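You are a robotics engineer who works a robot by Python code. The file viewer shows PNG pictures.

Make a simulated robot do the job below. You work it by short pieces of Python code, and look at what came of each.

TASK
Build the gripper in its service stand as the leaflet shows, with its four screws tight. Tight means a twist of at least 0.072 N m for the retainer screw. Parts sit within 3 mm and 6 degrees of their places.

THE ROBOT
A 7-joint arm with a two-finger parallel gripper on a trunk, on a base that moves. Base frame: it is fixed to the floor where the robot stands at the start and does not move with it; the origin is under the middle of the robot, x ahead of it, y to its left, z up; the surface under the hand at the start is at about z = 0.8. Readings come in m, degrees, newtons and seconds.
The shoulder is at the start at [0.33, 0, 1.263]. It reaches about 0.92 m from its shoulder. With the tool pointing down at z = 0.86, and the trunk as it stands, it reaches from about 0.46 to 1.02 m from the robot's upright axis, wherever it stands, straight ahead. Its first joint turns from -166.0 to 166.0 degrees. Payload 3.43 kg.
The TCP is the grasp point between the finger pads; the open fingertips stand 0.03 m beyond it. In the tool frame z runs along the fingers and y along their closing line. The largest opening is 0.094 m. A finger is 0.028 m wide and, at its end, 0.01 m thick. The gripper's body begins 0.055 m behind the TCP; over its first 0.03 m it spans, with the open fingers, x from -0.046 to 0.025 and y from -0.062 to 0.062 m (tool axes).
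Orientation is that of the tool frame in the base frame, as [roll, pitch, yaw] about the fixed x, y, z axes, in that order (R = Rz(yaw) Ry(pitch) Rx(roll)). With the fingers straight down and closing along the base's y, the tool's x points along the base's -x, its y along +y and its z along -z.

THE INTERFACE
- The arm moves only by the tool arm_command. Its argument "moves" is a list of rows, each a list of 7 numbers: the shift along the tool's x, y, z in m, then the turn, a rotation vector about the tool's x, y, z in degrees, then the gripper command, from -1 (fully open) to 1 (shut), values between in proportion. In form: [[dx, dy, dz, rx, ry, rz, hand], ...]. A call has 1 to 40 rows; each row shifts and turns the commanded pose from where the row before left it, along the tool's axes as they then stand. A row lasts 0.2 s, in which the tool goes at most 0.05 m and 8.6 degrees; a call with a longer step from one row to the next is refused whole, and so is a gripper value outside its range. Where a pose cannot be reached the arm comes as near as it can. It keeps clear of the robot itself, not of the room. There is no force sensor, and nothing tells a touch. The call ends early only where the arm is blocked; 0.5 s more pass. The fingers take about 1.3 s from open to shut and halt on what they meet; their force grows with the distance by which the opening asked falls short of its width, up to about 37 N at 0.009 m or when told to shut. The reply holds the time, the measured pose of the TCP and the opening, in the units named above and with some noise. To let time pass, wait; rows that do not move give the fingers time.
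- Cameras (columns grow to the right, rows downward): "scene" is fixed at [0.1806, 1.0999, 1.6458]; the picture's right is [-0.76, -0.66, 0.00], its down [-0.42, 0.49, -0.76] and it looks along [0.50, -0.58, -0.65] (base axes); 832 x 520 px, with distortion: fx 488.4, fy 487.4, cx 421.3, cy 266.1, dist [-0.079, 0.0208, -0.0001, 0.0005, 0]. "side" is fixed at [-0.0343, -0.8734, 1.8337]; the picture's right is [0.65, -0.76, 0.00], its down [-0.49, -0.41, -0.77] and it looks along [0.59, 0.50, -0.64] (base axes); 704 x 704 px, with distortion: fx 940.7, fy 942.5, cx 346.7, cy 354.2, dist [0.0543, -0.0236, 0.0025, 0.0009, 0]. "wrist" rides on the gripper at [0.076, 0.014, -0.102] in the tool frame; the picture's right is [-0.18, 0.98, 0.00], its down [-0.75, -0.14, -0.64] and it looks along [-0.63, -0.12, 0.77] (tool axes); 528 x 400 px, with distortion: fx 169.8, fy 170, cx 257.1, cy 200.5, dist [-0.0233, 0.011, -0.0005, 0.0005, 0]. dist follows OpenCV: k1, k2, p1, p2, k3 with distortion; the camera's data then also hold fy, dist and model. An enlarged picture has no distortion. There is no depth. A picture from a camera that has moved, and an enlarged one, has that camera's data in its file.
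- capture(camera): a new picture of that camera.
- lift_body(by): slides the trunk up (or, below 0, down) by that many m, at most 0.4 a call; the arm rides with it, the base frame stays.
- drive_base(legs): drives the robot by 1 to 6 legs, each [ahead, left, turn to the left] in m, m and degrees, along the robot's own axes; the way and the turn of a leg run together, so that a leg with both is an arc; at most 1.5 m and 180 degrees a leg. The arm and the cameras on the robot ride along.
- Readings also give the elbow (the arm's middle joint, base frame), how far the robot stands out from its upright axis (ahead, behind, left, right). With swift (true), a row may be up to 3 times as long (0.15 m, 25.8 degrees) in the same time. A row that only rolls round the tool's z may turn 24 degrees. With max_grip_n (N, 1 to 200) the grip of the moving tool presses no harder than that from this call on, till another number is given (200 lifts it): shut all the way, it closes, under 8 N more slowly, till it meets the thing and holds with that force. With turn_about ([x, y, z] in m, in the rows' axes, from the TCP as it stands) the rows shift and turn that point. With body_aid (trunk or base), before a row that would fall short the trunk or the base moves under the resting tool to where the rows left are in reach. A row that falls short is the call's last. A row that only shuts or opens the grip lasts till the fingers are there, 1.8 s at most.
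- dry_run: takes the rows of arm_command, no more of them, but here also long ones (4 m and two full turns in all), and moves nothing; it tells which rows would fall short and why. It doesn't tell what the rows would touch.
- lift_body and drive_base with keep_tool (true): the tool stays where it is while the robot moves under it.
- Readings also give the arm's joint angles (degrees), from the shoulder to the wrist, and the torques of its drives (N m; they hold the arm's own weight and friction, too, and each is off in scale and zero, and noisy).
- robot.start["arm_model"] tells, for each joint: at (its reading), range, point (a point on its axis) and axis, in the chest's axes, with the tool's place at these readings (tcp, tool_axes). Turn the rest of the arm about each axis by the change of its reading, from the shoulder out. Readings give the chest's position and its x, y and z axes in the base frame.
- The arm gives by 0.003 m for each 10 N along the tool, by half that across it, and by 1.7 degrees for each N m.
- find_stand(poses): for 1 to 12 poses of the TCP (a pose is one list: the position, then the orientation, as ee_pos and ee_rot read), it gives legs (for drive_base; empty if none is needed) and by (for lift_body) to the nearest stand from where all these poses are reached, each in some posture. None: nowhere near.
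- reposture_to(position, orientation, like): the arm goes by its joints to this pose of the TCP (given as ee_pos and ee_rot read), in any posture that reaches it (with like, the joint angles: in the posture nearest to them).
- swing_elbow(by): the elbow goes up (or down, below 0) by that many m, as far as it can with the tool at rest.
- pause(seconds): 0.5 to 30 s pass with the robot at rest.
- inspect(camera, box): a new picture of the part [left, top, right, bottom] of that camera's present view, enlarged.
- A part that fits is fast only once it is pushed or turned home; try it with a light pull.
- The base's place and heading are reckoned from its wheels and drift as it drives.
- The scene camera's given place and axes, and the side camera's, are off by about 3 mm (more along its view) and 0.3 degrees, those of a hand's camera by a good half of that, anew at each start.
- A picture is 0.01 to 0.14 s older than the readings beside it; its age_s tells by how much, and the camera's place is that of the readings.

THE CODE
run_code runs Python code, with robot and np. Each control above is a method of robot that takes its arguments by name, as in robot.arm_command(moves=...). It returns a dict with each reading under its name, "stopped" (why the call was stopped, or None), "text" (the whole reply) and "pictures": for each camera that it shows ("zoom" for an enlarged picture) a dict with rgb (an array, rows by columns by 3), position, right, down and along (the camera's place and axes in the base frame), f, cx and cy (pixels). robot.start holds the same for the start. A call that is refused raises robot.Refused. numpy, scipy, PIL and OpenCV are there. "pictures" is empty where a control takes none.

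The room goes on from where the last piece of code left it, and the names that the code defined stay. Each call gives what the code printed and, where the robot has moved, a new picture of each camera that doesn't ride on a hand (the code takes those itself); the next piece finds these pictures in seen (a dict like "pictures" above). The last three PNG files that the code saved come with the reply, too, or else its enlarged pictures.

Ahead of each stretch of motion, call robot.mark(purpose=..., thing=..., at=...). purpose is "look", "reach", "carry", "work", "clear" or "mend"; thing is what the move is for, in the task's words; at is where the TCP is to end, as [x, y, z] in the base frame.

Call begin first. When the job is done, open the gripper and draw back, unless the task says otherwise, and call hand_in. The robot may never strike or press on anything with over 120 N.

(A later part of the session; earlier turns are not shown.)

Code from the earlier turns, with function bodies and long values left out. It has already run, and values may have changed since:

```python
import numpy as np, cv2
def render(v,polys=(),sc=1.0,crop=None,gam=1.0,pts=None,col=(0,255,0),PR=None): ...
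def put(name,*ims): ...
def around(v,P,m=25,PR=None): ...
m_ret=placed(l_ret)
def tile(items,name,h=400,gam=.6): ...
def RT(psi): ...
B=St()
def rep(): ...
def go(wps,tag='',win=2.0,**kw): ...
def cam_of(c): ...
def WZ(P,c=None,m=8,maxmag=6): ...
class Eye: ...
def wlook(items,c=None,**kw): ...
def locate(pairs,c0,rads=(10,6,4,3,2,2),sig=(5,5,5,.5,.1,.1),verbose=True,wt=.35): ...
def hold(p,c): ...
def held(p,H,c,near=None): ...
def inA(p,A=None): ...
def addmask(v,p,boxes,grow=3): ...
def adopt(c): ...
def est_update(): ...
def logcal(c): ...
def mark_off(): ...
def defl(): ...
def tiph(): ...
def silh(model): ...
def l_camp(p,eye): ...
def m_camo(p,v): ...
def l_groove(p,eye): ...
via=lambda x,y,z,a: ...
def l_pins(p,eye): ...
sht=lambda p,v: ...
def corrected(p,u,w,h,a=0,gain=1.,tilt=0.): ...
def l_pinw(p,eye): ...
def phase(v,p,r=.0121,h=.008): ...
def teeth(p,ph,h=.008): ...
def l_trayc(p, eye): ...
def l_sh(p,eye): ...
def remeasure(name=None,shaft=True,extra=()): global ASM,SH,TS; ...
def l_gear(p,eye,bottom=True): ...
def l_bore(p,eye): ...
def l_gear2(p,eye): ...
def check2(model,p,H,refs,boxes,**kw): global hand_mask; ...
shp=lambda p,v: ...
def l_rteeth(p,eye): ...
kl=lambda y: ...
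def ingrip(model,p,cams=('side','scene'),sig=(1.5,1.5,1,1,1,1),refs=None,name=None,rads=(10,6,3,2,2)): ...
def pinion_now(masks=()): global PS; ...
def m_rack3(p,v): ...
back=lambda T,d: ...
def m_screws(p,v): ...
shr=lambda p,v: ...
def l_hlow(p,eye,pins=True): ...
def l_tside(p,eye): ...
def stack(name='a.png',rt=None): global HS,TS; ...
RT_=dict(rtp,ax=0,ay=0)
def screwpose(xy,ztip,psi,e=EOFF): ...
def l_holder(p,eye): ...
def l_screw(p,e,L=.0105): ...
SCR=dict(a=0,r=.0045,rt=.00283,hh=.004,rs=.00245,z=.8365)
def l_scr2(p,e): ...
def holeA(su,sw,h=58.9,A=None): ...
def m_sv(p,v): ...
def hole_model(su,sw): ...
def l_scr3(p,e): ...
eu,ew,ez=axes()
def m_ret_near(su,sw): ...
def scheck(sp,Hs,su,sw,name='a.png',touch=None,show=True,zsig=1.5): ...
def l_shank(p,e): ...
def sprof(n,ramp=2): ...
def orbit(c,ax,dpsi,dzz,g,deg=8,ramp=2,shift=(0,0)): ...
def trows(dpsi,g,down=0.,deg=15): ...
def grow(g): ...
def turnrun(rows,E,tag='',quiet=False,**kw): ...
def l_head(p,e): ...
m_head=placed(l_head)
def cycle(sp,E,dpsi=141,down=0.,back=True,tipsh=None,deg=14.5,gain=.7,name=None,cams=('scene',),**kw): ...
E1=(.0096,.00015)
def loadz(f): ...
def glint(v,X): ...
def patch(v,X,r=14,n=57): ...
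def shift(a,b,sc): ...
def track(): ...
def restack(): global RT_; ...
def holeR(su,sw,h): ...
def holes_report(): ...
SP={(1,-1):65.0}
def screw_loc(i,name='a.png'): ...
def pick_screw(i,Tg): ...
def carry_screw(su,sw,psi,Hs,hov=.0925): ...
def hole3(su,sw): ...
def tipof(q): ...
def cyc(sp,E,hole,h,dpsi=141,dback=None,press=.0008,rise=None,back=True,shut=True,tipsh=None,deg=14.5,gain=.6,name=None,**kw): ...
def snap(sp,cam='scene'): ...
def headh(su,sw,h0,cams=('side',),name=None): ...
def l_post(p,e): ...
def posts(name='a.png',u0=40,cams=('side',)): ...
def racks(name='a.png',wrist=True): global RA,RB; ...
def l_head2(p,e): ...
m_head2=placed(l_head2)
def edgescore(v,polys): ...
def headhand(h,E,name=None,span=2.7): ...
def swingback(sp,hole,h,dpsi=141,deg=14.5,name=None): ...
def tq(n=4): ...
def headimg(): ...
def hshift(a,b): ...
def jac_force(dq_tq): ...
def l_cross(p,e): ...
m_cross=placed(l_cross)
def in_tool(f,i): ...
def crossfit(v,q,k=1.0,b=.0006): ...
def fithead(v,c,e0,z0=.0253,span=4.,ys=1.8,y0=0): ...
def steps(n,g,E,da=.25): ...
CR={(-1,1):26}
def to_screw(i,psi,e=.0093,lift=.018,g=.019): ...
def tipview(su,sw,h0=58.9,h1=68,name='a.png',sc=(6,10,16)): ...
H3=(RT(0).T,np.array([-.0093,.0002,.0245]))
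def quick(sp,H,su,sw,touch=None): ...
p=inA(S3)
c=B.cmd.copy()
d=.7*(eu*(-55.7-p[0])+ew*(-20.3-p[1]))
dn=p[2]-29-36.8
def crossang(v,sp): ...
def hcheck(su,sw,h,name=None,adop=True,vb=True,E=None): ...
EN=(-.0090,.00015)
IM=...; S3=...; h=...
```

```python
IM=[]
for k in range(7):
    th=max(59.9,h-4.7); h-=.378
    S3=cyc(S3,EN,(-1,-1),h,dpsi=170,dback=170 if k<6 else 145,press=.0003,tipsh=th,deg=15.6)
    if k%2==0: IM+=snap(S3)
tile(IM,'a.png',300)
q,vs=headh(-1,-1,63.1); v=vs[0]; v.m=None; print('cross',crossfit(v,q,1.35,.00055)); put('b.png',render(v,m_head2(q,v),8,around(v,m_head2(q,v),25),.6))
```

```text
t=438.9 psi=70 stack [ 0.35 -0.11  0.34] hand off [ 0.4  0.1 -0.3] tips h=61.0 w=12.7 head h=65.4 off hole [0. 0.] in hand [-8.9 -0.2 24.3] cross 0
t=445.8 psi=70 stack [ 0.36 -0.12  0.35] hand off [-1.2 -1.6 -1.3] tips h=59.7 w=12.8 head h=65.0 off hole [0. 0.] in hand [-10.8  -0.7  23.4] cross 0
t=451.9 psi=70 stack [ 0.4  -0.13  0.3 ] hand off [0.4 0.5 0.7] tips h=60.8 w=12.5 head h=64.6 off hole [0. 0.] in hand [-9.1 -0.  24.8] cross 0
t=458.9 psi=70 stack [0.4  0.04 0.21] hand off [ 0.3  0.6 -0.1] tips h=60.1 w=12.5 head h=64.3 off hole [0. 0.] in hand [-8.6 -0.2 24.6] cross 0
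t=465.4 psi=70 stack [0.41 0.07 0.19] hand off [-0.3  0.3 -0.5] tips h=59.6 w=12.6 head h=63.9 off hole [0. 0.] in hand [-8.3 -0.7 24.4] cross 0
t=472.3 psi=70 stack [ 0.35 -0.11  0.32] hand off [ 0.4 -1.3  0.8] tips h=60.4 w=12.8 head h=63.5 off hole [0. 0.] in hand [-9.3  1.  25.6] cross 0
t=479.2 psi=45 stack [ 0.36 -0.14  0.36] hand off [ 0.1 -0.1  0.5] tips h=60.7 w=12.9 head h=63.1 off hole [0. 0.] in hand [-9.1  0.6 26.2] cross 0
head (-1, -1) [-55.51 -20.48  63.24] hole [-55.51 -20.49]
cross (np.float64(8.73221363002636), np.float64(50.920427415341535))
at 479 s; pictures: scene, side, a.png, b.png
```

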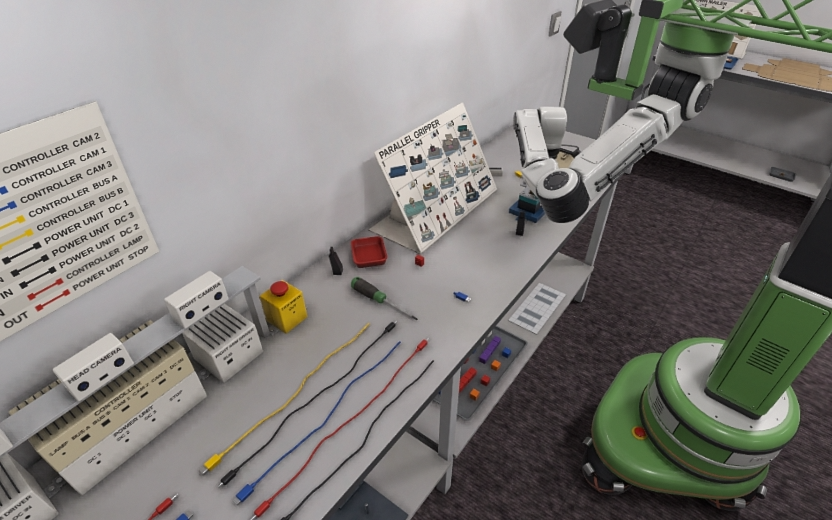

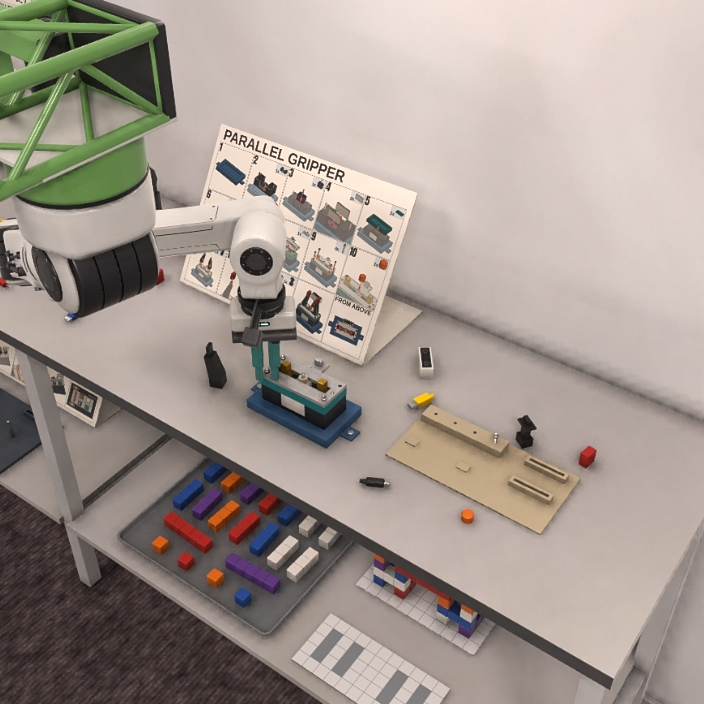

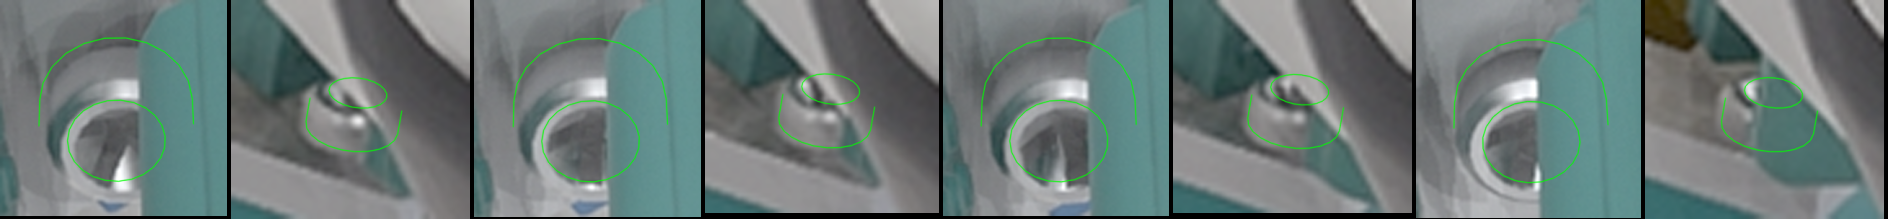

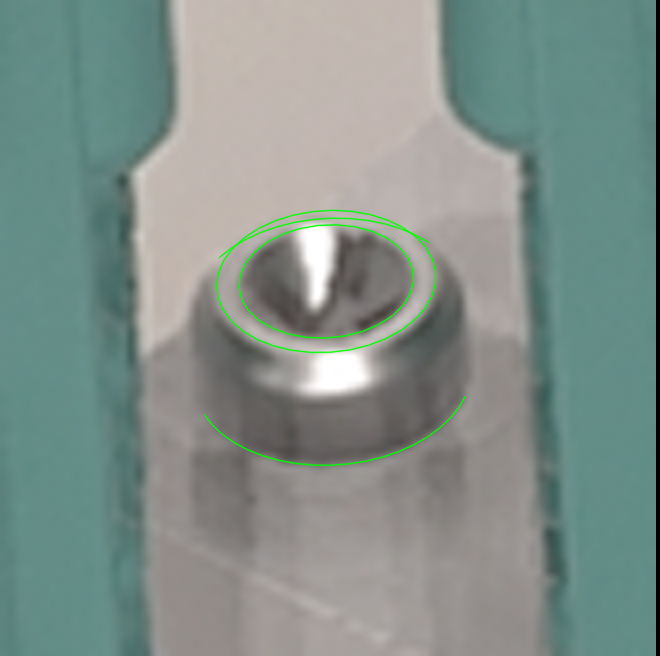

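```python
def sidecross(su,sw,h=63.15):
    q,vs=headh(su,sw,h); v=vs[0]; v.m=None; a,s=crossfit(v,q,1.35,.00055); print('cross (side) %.0f score %.0f'%(a,s))
    return render(v,m_cross(dict(q,a=a,ak=1.35,b=.00055),v) if False else [],9,around(v,m_head2(q,v),6),.6)
I0=sidecross(-1,-1); W0=B.vs[0]
S3=cyc(S3,(-.008,.00015),(-1,-1),63.0,dpsi=115,press=.0003,tipsh=59.7,deg=12,max_grip_n=200); I1=sidecross(-1,-1)
put('a.png',I0,I1,*[render(v,[],5,around(v,m_head2(S3,v),10),.6) for v in (W0,B.vs[0])])
```

```text
head (-1, -1) [-55.51 -20.48  63.24] hole [-55.51 -20.49]
cross (side) 9 score 49
t=485.5 psi=45 stack [ 0.41 -0.32  0.24] hand off [ 0.2  0.9 -0.5] tips h=59.6 w=12.4 head h=63.0 off hole [0. 0.] in hand [-7.6  0.1 25.3] cross 0
head (-1, -1) [-55.46 -20.5   63.16] hole [-55.5  -20.55]
cross (side) 67 score 44
at 486 s; pictures: scene, side, a.png
```

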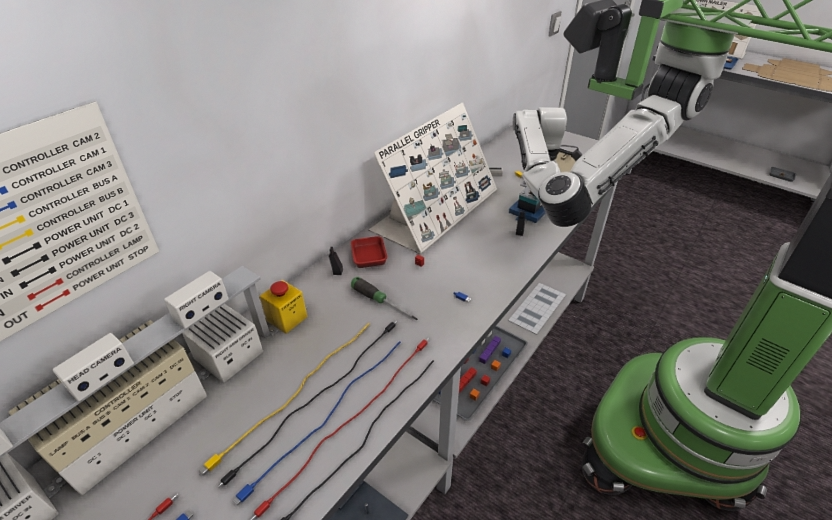

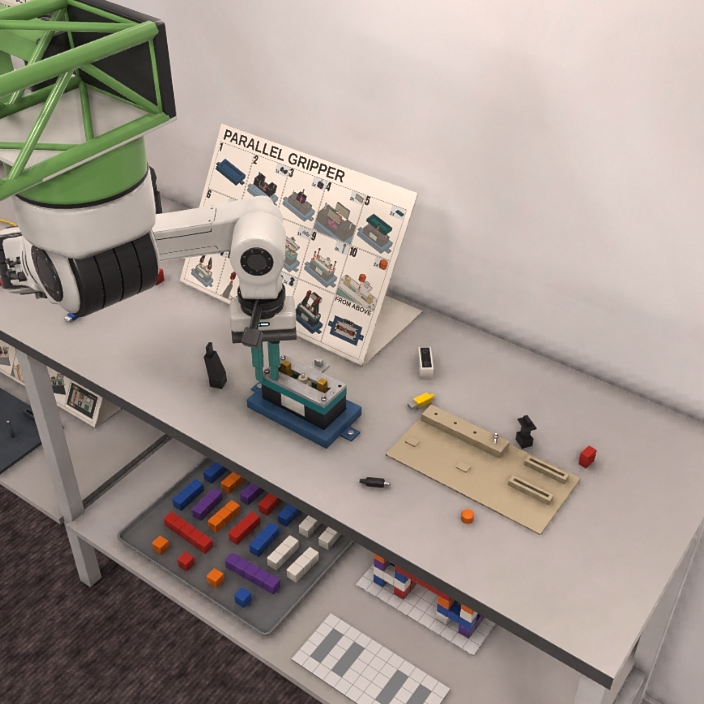

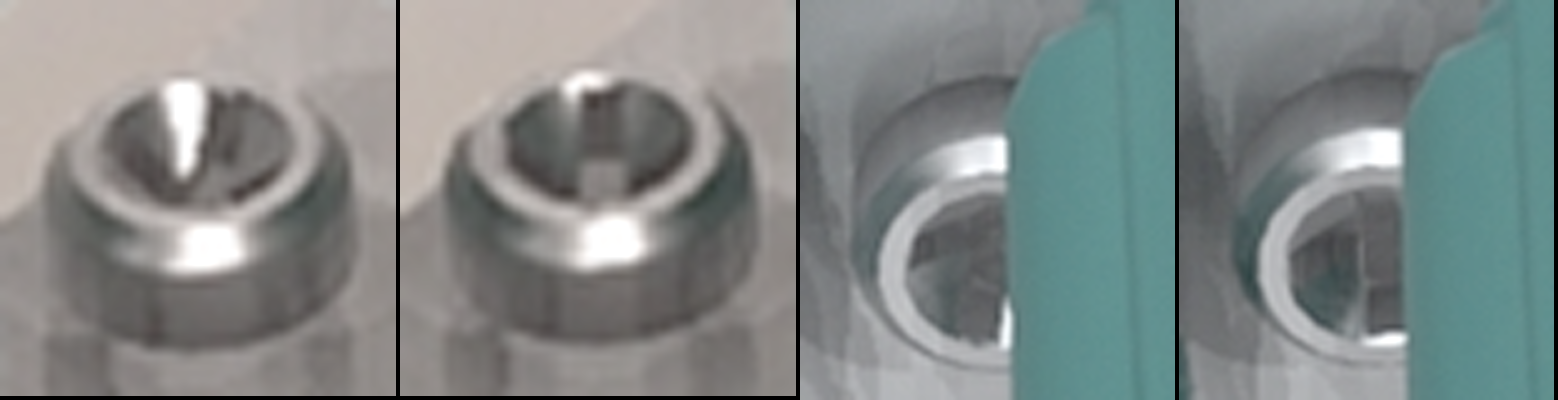

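```python
SP[(-1,-1)]=63.1; CR[(-1,-1)]=47
Tg=to_screw(3,15,.0093); screw_loc(3)
```

```text
t=489.2 stop=None cmd=[ 0.8931 -0.3842  0.8737 15.1197  0.0132  0.0277] read-cmd=[-1.  -8.2 -0.7]mm [-0.12  0.11 -0.1 ]deg w=19.4
   q=[-9.8, 66.0, 86.5, 77.3, -65.7, -88.2, -81.3] tq=[-0.08, 26.55, -7.05, 4.87, -1.29, 0.47, 0.1] elbow=[0.7904, -0.0811, 1.1065] chest=[0.4481, -0.1068, 1.2533]
tool [ 0.8937 -0.3843  0.8742 15.0359  0.039  -0.0023] minus start [ 0.63 -0.09  0.49  0.04  0.04 -0.  ] sd [0.43 0.38 0.46 0.28 0.17 0.19] n [37, 26] med 0.21
tool [ 0.8937 -0.3845  0.8743 15.0531  0.0619 -0.0019] minus start [ 0.01 -0.18  0.09  0.02  0.02  0.  ] sd [0.23 0.12 0.38 0.18 0.09 0.1 ] n [36, 26, 55] med 0.39
screw in hand [ 9.85  0.39 37.78]
at 489 s; pictures: scene, side, a.png
```

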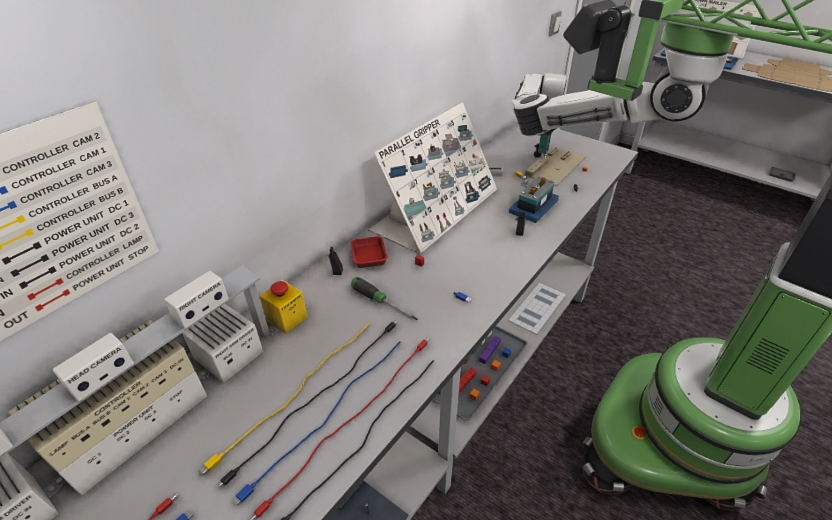

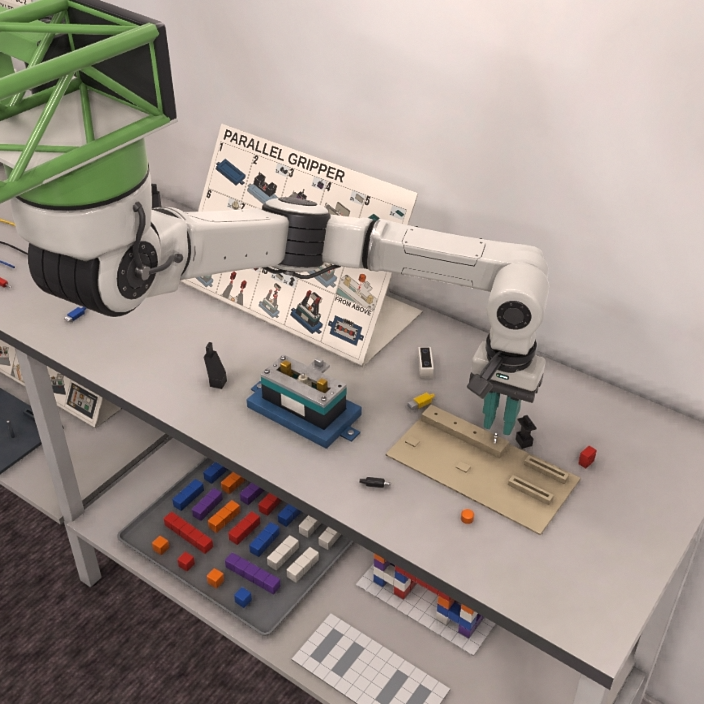

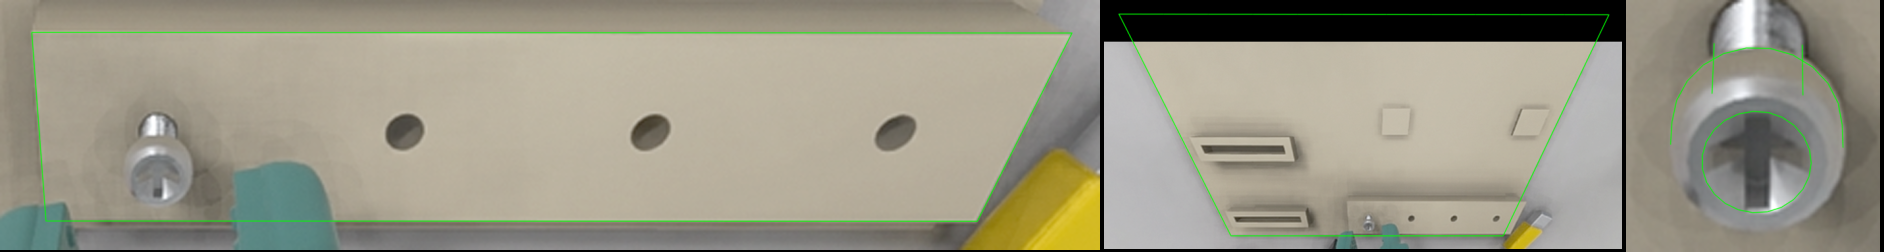

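```python
T=B.est.copy(); T[2]=Tg[2]; T[3:]=Tg[3:]; T[1]-=.0005
Hs=pick_screw(3,T)
assert .006<B.r['width']<.0095
carry_screw(1,1,66,Hs,hov=.0865)
S4,H4=scheck(dict(SCR,L=.025,a=66),Hs,1,1,touch=False); _=stack(None); hr,ht,hh_=hole3(1,1); vs=tipview(1,1,h1=70,name='c.png')
```

```text
tool [ 0.8934 -0.3866  0.8608 14.8576  0.0187 -0.0006] minus start [-0.28 -1.69  0.11 -0.14  0.02 -0.  ] sd [0.3  0.1  0.54 0.2  0.1  0.1 ] n [33, 60] med 0.41
screw in hand [ 9.02  2.43 24.31]
t=491.5 stop=None cmd=[ 0.8929 -0.3848  0.8608 15.0666 -0.0486  0.0296] read-cmd=[-0.1 -5.9 -1.1]mm [-0.57  0.36 -0.05]deg w=7.8
   q=[-9.7, 64.9, 87.0, 76.4, -64.7, -87.1, -80.3] tq=[-0.39, 26.56, -6.91, 4.66, -1.31, 0.3, 0.09] elbow=[0.7849, -0.0823, 1.0975] chest=[0.4481, -0.1067, 1.2533]
t=495.2 stop=None cmd=[ 0.788  -0.1547  0.9289 66.209  -0.0674  0.0302] read-cmd=[ 1.2 -4.  -1.2]mm [-0.71  0.03 -0.12]deg w=7.8
   q=[-54.1, 65.5, 94.0, 119.7, -66.6, -98.6, -129.3] tq=[0.08, 18.59, -5.97, 4.42, -1.22, 0.48, 0.09] elbow=[0.6717, 0.1484, 1.0992] chest=[0.4485, -0.1059, 1.255]
tool [ 0.7886 -0.1531  0.9296 65.804   0.0615  0.0121] minus start [ 0.6   1.62  0.71 -0.2   0.06  0.01] sd [0.23 0.24 0.48 0.15 0.14 0.17] n [148, 80] med 0.41
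tool [ 0.7886 -0.1531  0.9296 65.7956  0.0626  0.0147] minus start [-0.02 -0.04  0.04 -0.01  0.    0.  ] sd [0.2  0.24 0.55 0.16 0.14 0.15] n [137] med 0.22
defl [0. 0. 0. 0. 0. 0.]
by the hand [ 54.74  20.53  91.13 151.3    0.04  -0.05]
part [ 0.7848 -0.1613  0.9048 65.7956  0.1468 -0.2116] minus start [ 0.08 -0.06 -0.06 -0.    0.11 -0.16] sd [0.21 0.26 0.59 0.01 0.5  0.88] n [62, 20, 6] med 0.33
seen [ 54.81  20.6   91.07 151.3    0.15  -0.21] in hand [ 9.04  0.05 24.87]
tip [54.68 20.59 62.07]
housing [ 0.27 -0.07  0.    0.02 -0.   -0.  ] tray [ 0.45 -0.28 38.22  0.22  0.03  0.02]
holes: retainer [56.38 19.99] tray [56.38 19.93] housing [56.26 19.95]
at 495 s; pictures: scene, side, b.png, a.png, c.png
```

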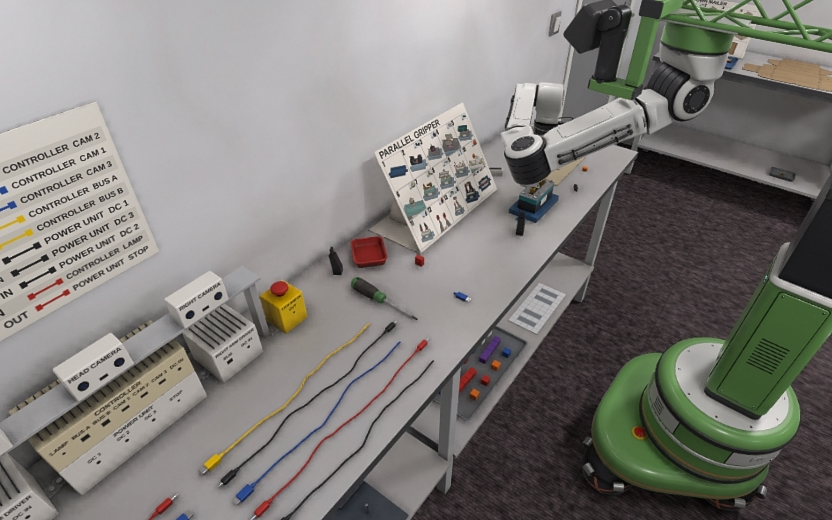

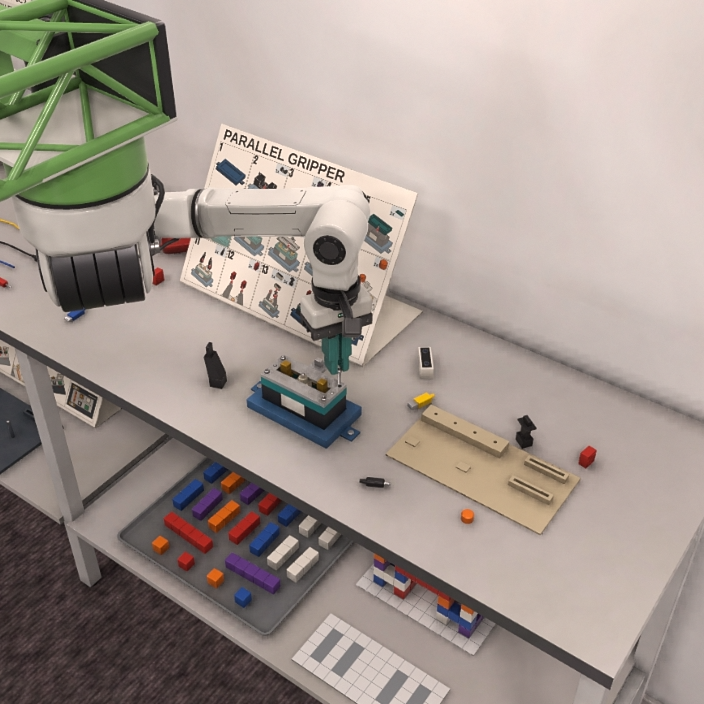

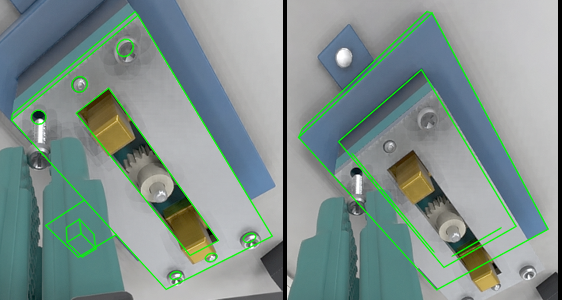

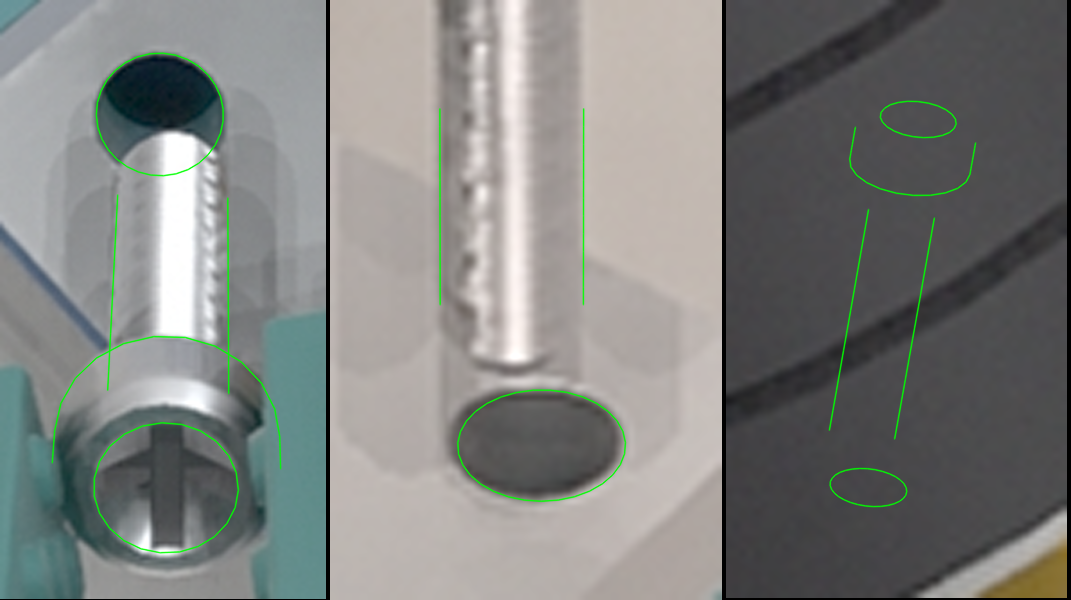

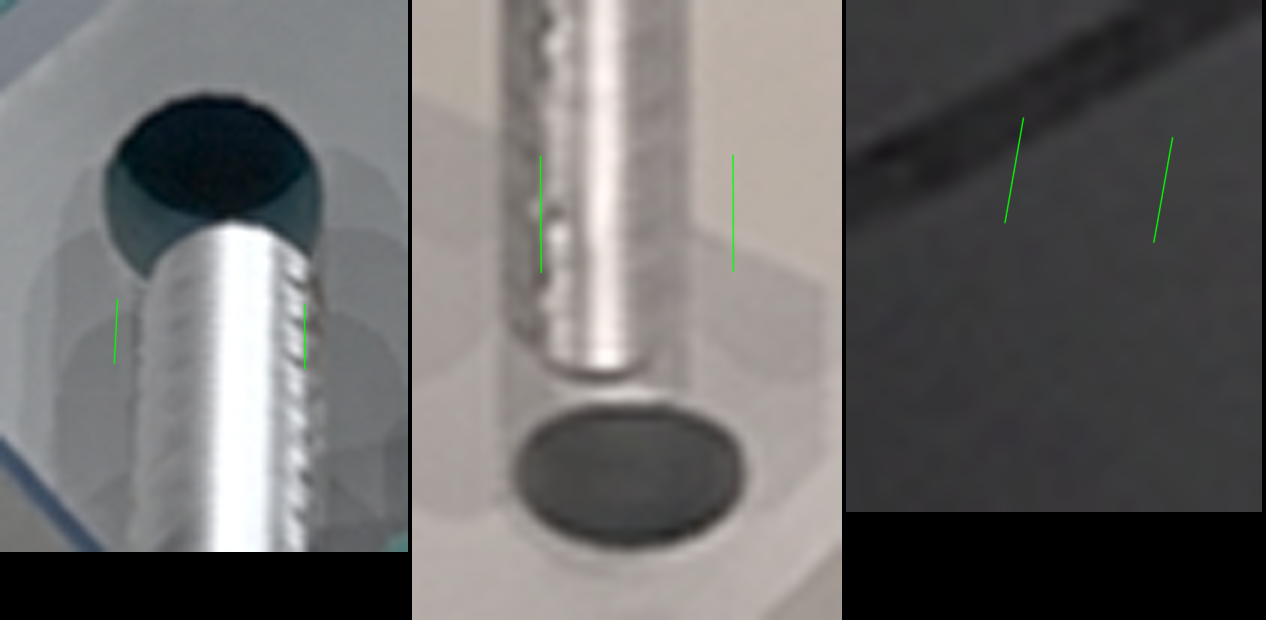

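```python
c=B.cmd.copy(); d=.75*(eu*(1.6)+ew*(-.62))
go([(c+d-ez*1,.0012),(c+d-ez*4.7,.0018)],'screw4 in',win=1.5,quiet=True); est_update()
S4=quick(S4,H4,1,1); vs=tipview(1,1,h1=68)
```

```text
head [55.47 19.19 85.7 ] tip h 56.7 defl [-1.9  0.4 -1.2] off [-1.   0.5 -0.7] tq [0.22, 18.39, -5.42, 5.65, -1.56, 0.31, 0.04] w 0.0078
at 496 s; pictures: scene, side, a.png
```

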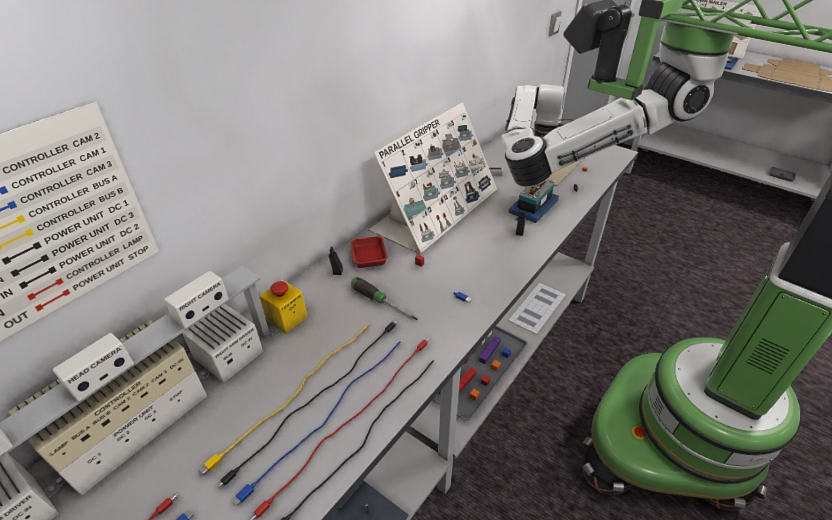

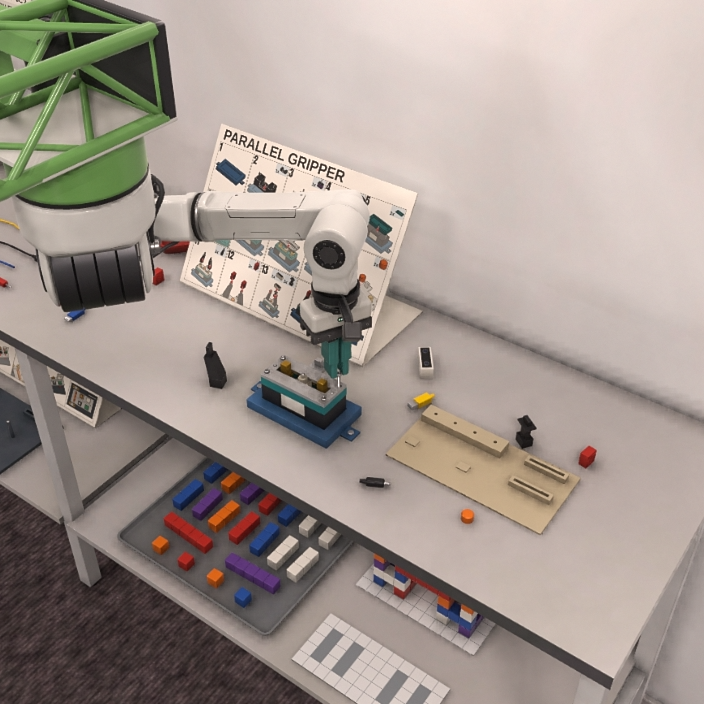

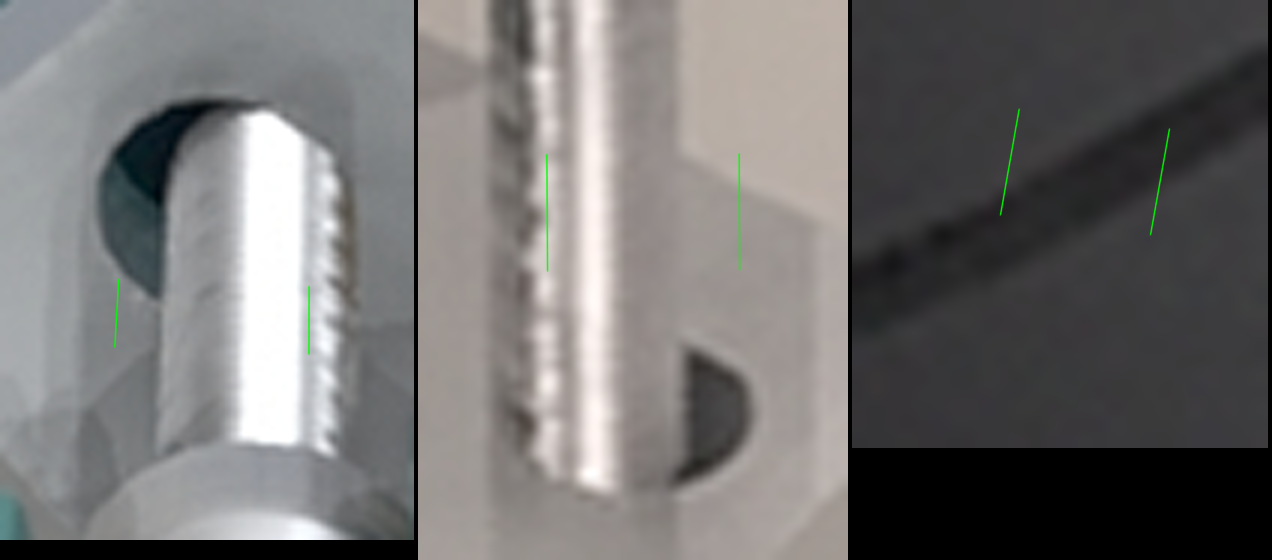

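```python
c=B.cmd.copy(); d=eu*(.75)+ew*(.65)
go([(c+d-ez*1.2,.0012),(c+d-ez*6,.003)],'screw4 in',win=1.5,quiet=True); est_update()
S4=quick(S4,H4,1,1); assert B.r['joint torques'][4]<-.7
p=inA(S4); c=B.cmd.copy(); d=.7*(eu*(56.3-p[0])+ew*(19.95-p[1])); dn=p[2]-29-37.0
go([(c+d-ez*4,.004),(c+d-ez*(dn-3),.004),(c+d-ez*dn,.0015)],'screw4 in',win=1.5,quiet=True); est_update()
S4=quick(S4,H4,1,1,True); B.E=E1; S4=hcheck(1,1,67.0,'a.png',adop=False)
```

```text
head [56.65 20.03 79.57] tip h 50.6 defl [ 0.2 -0.4  0.5] off [ 0.2 -0.4 -0.1] tq [-0.53, 18.37, -6.16, 5.0, -1.24, 0.52, 0.08] w 0.0078
head [56.01 20.13 65.97] tip h 37.0 defl [ 0.2  0.  -0.2] off [ 0.1  0.4 -0. ] tq [0.84, 16.51, -4.82, 5.44, -1.9, 0.58, 0.07] w 0.0078
t=499.3 psi=66 stack [ 0.45 -0.41  0.22] hand off [-0.1  0.4  0.1] tips h=62.2 w=7.8 head h=67.0 off hole [ 0.02 -0.18] in hand [ 9.5  0.1 23.9] cross 54
at 499 s; pictures: scene, side, a.png
```

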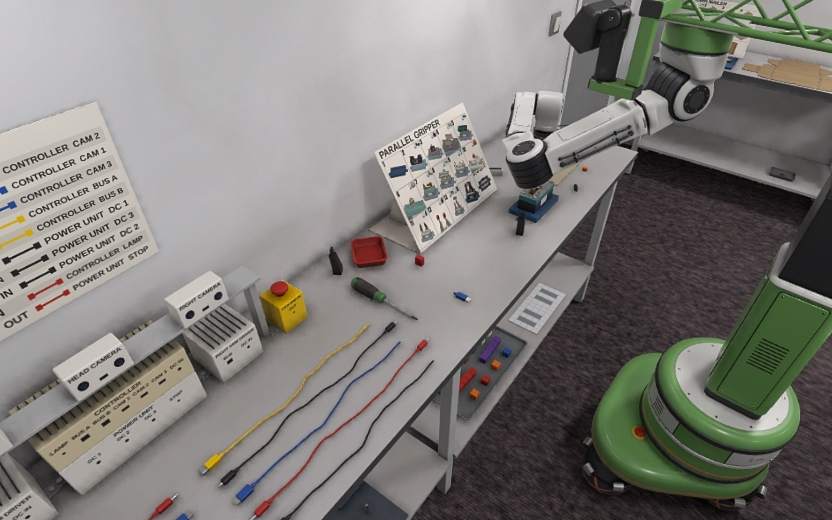

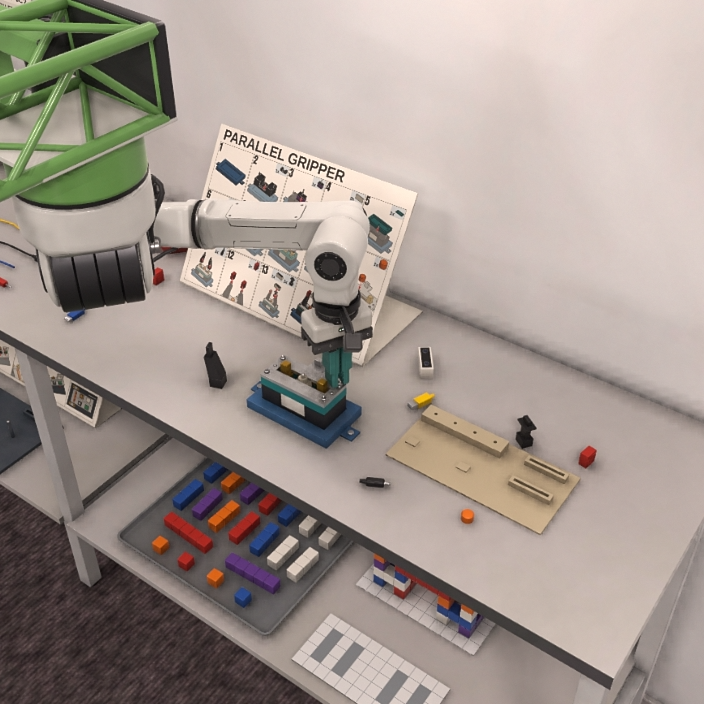

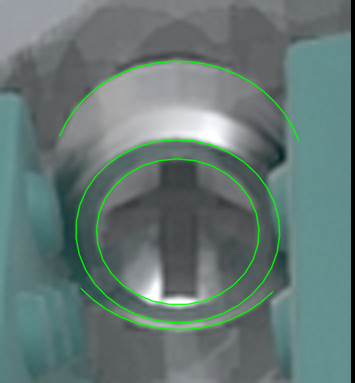

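```python
robot.mark(purpose='work',thing='retainer screw',at=[float(x) for x in B.est[:3]])
E1=(.0091,.00015); B.E=E1; IM=[]
S4=cyc(S4,E1,(1,1),66.6,dpsi=166,dback=170,press=.0012,rise=.0010,shut=False,deg=15.3); IM+=snap(S4,'side')
h=66.6
for k in range(3):
    h-=.378; S4=cyc(S4,E1,(1,1),h,dpsi=170,press=.001,tipsh=61.4,deg=15.6); IM+=snap(S4,'side')
tile(IM,'a.png',300); _=headh(1,1,h)
```

```text
t=505.1 psi=70 stack [ 0.46 -0.36  0.2 ] hand off [ 0.7 -0.9 -0.2] tips h=61.7 w=12.7 head h=66.6 off hole [-0.1   0.05] in hand [ 8.4  1.1 23.8] cross 71
t=511.7 psi=70 stack [ 0.36 -0.38  0.21] hand off [-0.5  0.1  0.1] tips h=61.9 w=12.8 head h=66.2 off hole [ 0.04 -0.16] in hand [ 8.4  0.2 24.4] cross 79
t=518.5 psi=70 stack [ 0.23 -0.38  0.17] hand off [-0.3  0.8  0.2] tips h=61.8 w=12.4 head h=65.8 off hole [ 0.05 -0.09] in hand [ 9.  -0.3 24.7] cross 88
t=525.0 psi=70 stack [ 0.4  -0.24  0.13] hand off [ 0.6 -0.4 -0.1] tips h=61.5 w=12.3 head h=65.5 off hole [ 0.01 -0.23] in hand [ 9.   0.4 24.7] cross 11
head (1, 1) [56.15 19.86 65.19] hole [56.36 19.88]
at 525 s; pictures: scene, side, a.png
```

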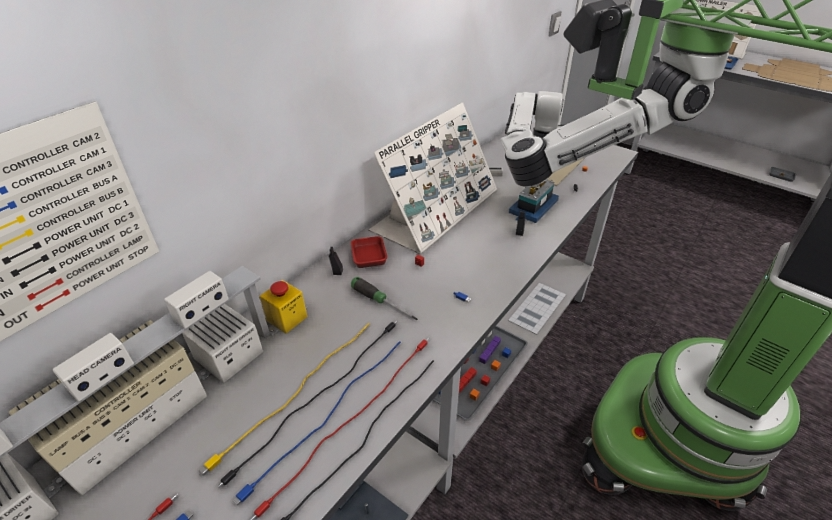

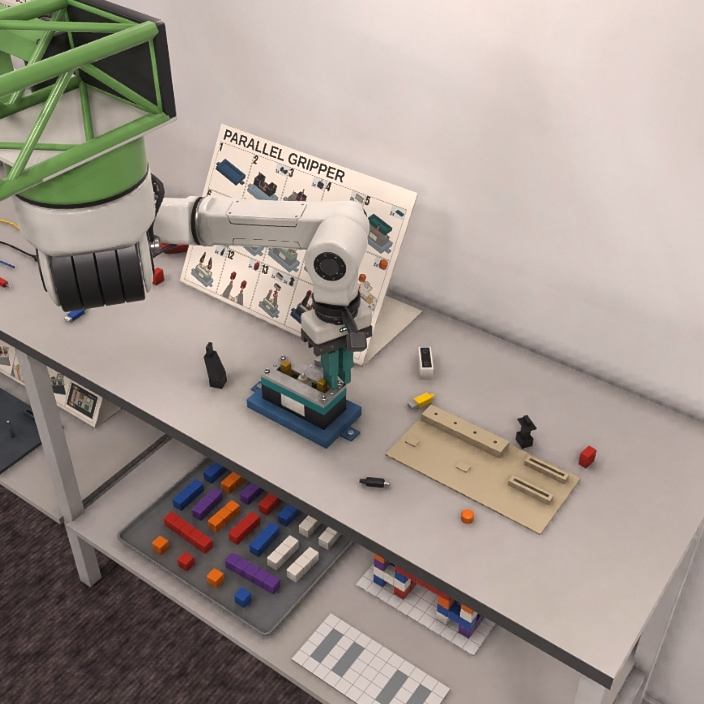

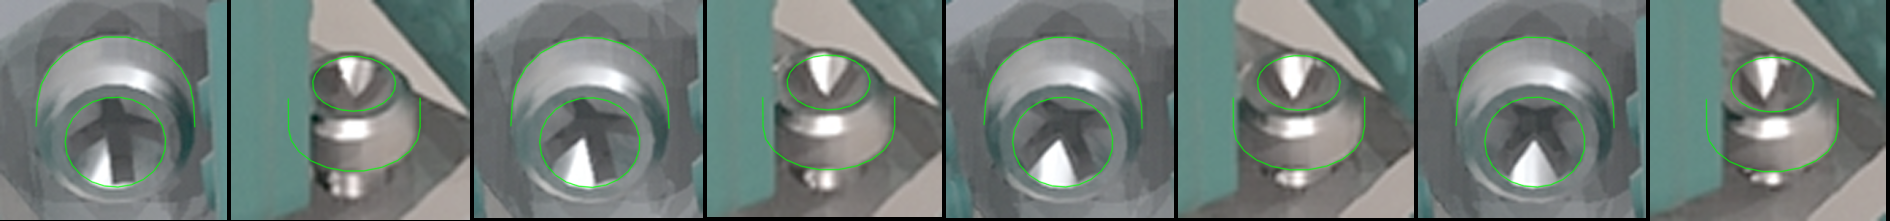

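```python
h=65.3; IM=[]; cr=B.cross
for k in range(7):
    th=max(59.9,h-4.7); h=max(63.1,h-.378)
    S4=cyc(S4,E1,(1,1),h,dpsi=170,press=.0003,tipsh=th,deg=15.6,max_grip_n=12); dc=(B.cross-cr-10+45)%90-45; cr=B.cross
    IM+=[(m_cross,dict(S4,a=B.cross,ak=1.35,b=.00055),B.vs[0])]; hq=inA(headh(1,1,h)[0])[2]
    if abs(dc)>9: print('slip',dc%90); break
tile(IM,'a.png',260)
```

```text
t=531.5 psi=70 stack [ 0.36 -0.18  0.09] hand off [-0.2 -0.1  0. ] tips h=61.0 w=12.7 head h=64.9 off hole [-0.1   0.11] in hand [ 8.5 -0.  24.7] cross 21
head (1, 1) [56.79 19.89 65.19] hole [56.33 19.91]
t=537.9 psi=70 stack [ 0.35 -0.18  0.03] hand off [-0.3 -0.2 -0. ] tips h=60.5 w=12.0 head h=64.5 off hole [-0.11  0.07] in hand [ 8.3 -0.1 24.6] cross 32
head (1, 1) [55.82 19.87 64.31] hole [56.34 19.85]
t=544.8 psi=70 stack [ 0.37 -0.21  0.  ] hand off [-0.3  0.4  0. ] tips h=60.2 w=12.8 head h=64.2 off hole [-0.15  0.26] in hand [ 9.  -0.6 24.7] cross 45
head (1, 1) [55.91 19.82 64.08] hole [56.37 19.8 ]
t=551.7 psi=70 stack [0.41 0.13 0.29] hand off [ 0.3 -0.3  0. ] tips h=60.2 w=12.8 head h=63.8 off hole [-0.14  0.09] in hand [ 8.6 -0.2 25.1] cross 52
head (1, 1) [55.92 20.43 63.69] hole [56.31 20.42]
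t=558.4 psi=70 stack [-0.33  0.16  0.3 ] hand off [-0.3  0.3 -0.1] tips h=60.1 w=12.0 head h=63.4 off hole [-0.16  0.3 ] in hand [ 8.  -0.5 25.3] cross 65
head (1, 1) [55.11 20.47 63.21] hole [55.57 20.45]
t=565.3 psi=70 stack [-0.87  0.33  0.43] hand off [ 0.5 -0.8 -0.2] tips h=59.9 w=12.7 head h=63.1 off hole [-0.19  0.21] in hand [ 7.4  0.7 25.5] cross 73
head (1, 1) [54.54 20.77 62.81] hole [54.98 20.76]
t=571.2 psi=70 stack [-0.78  0.54  0.6 ] hand off [0.  0.7 0.2] tips h=60.1 w=12.2 head h=63.1 off hole [-0.11  0.14] in hand [ 9.1  0.1 25.7] cross 88
head (1, 1) [54.6  21.14 62.78] hole [55.01 21.13]
at 571 s; pictures: scene, side, a.png
```

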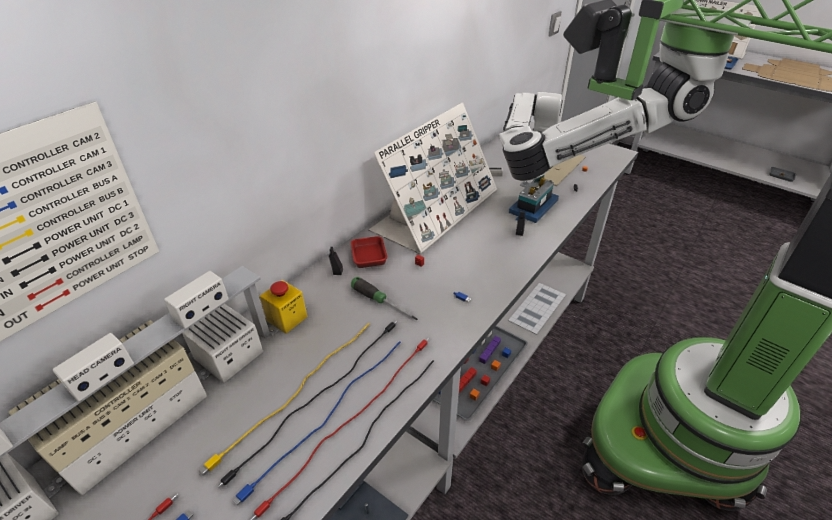

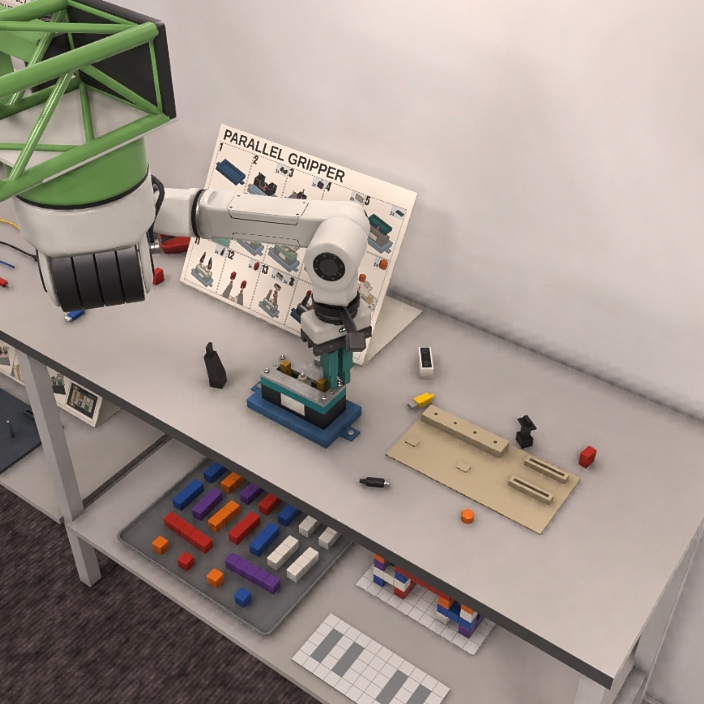

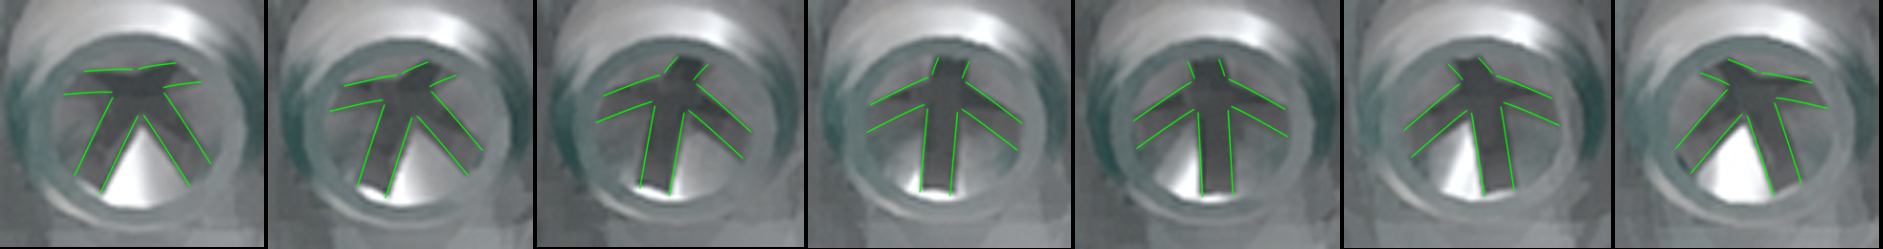

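```python
cr=B.cross; IM=IM[-1:]
S4=cyc(S4,(.008,.00015),(1,1),63.1,dpsi=66,dback=45,press=.0003,tipsh=59.7,deg=10.5,max_grip_n=200); print('turned (mod 90)',(cr-B.cross)%90)
IM+=[(m_cross,dict(S4,a=B.cross,ak=1.35,b=.00055),B.vs[0])]; tile(IM,'a.png',300); put('b.png',sidecross(1,1))
```

```text
t=575.6 psi=49 stack [-0.12  0.63 -0.07] hand off [ 1.   0.4 -0.3] tips h=59.6 w=12.2 head h=63.1 off hole [-0.07  0.04] in hand [10.5  0.5 25.2] cross 30
turned (mod 90) 57.29273124281542
head (1, 1) [55.65 20.56 62.61] hole [55.9  20.57]
cross (side) 20 score 49
at 576 s; pictures: scene, side, a.png, b.png
```

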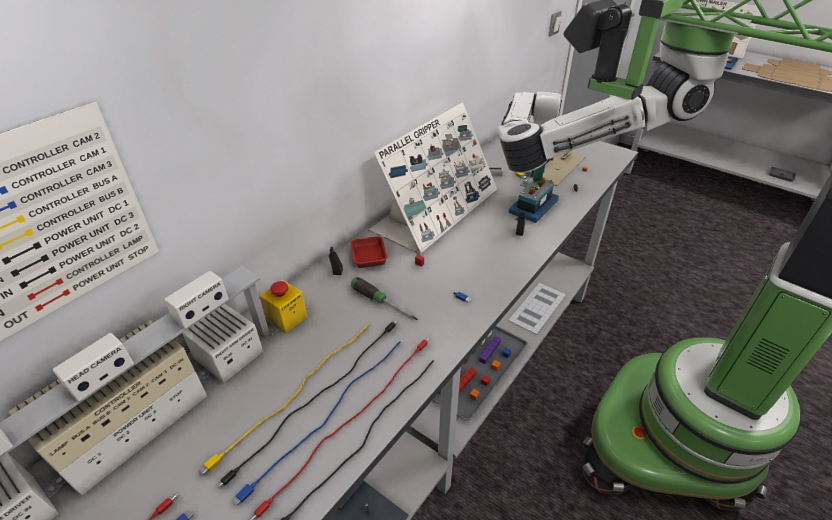

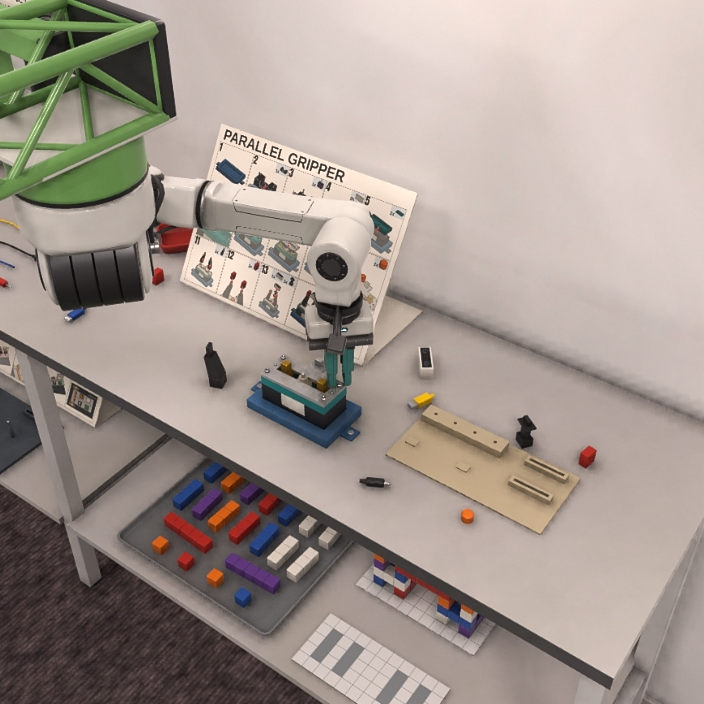

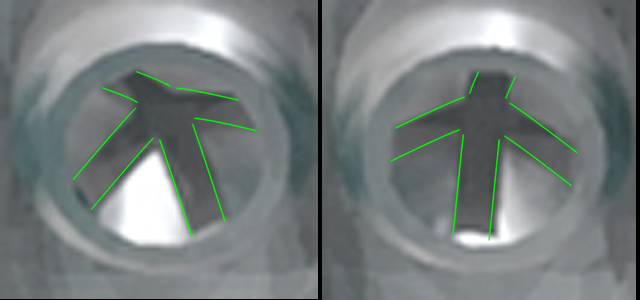

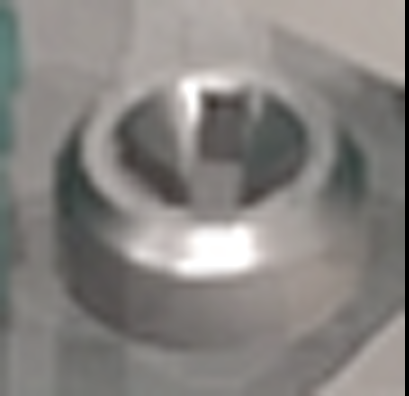

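```python
cr=B.cross; IM=IM[-1:]
S4=cyc(S4,(.0075,.00015),(1,1),62.9,dpsi=60,dback=45,press=.0003,tipsh=59.6,deg=11.5,gain=.8); print('turned (mod 90)',(cr-B.cross)%90)
IM+=[(m_cross,dict(S4,a=B.cross,ak=1.35,b=.00055),B.vs[0])]; tile(IM,'a.png',300); put('b.png',sidecross(1,1))
```

```text
t=579.2 psi=34 stack [-0.32  0.46 -0.31] hand off [ 0.5 -0.   0.3] tips h=59.9 w=12.3 head h=62.9 off hole [-0.19 -0.08] in hand [ 8.9  1.2 25.7] cross 7
turned (mod 90) 23.128615832050677
head (1, 1) [55.54 20.15 62.59] hole [55.78 20.16]
cross (side) 55 score 41
at 579 s; pictures: scene, side, a.png, b.png
```

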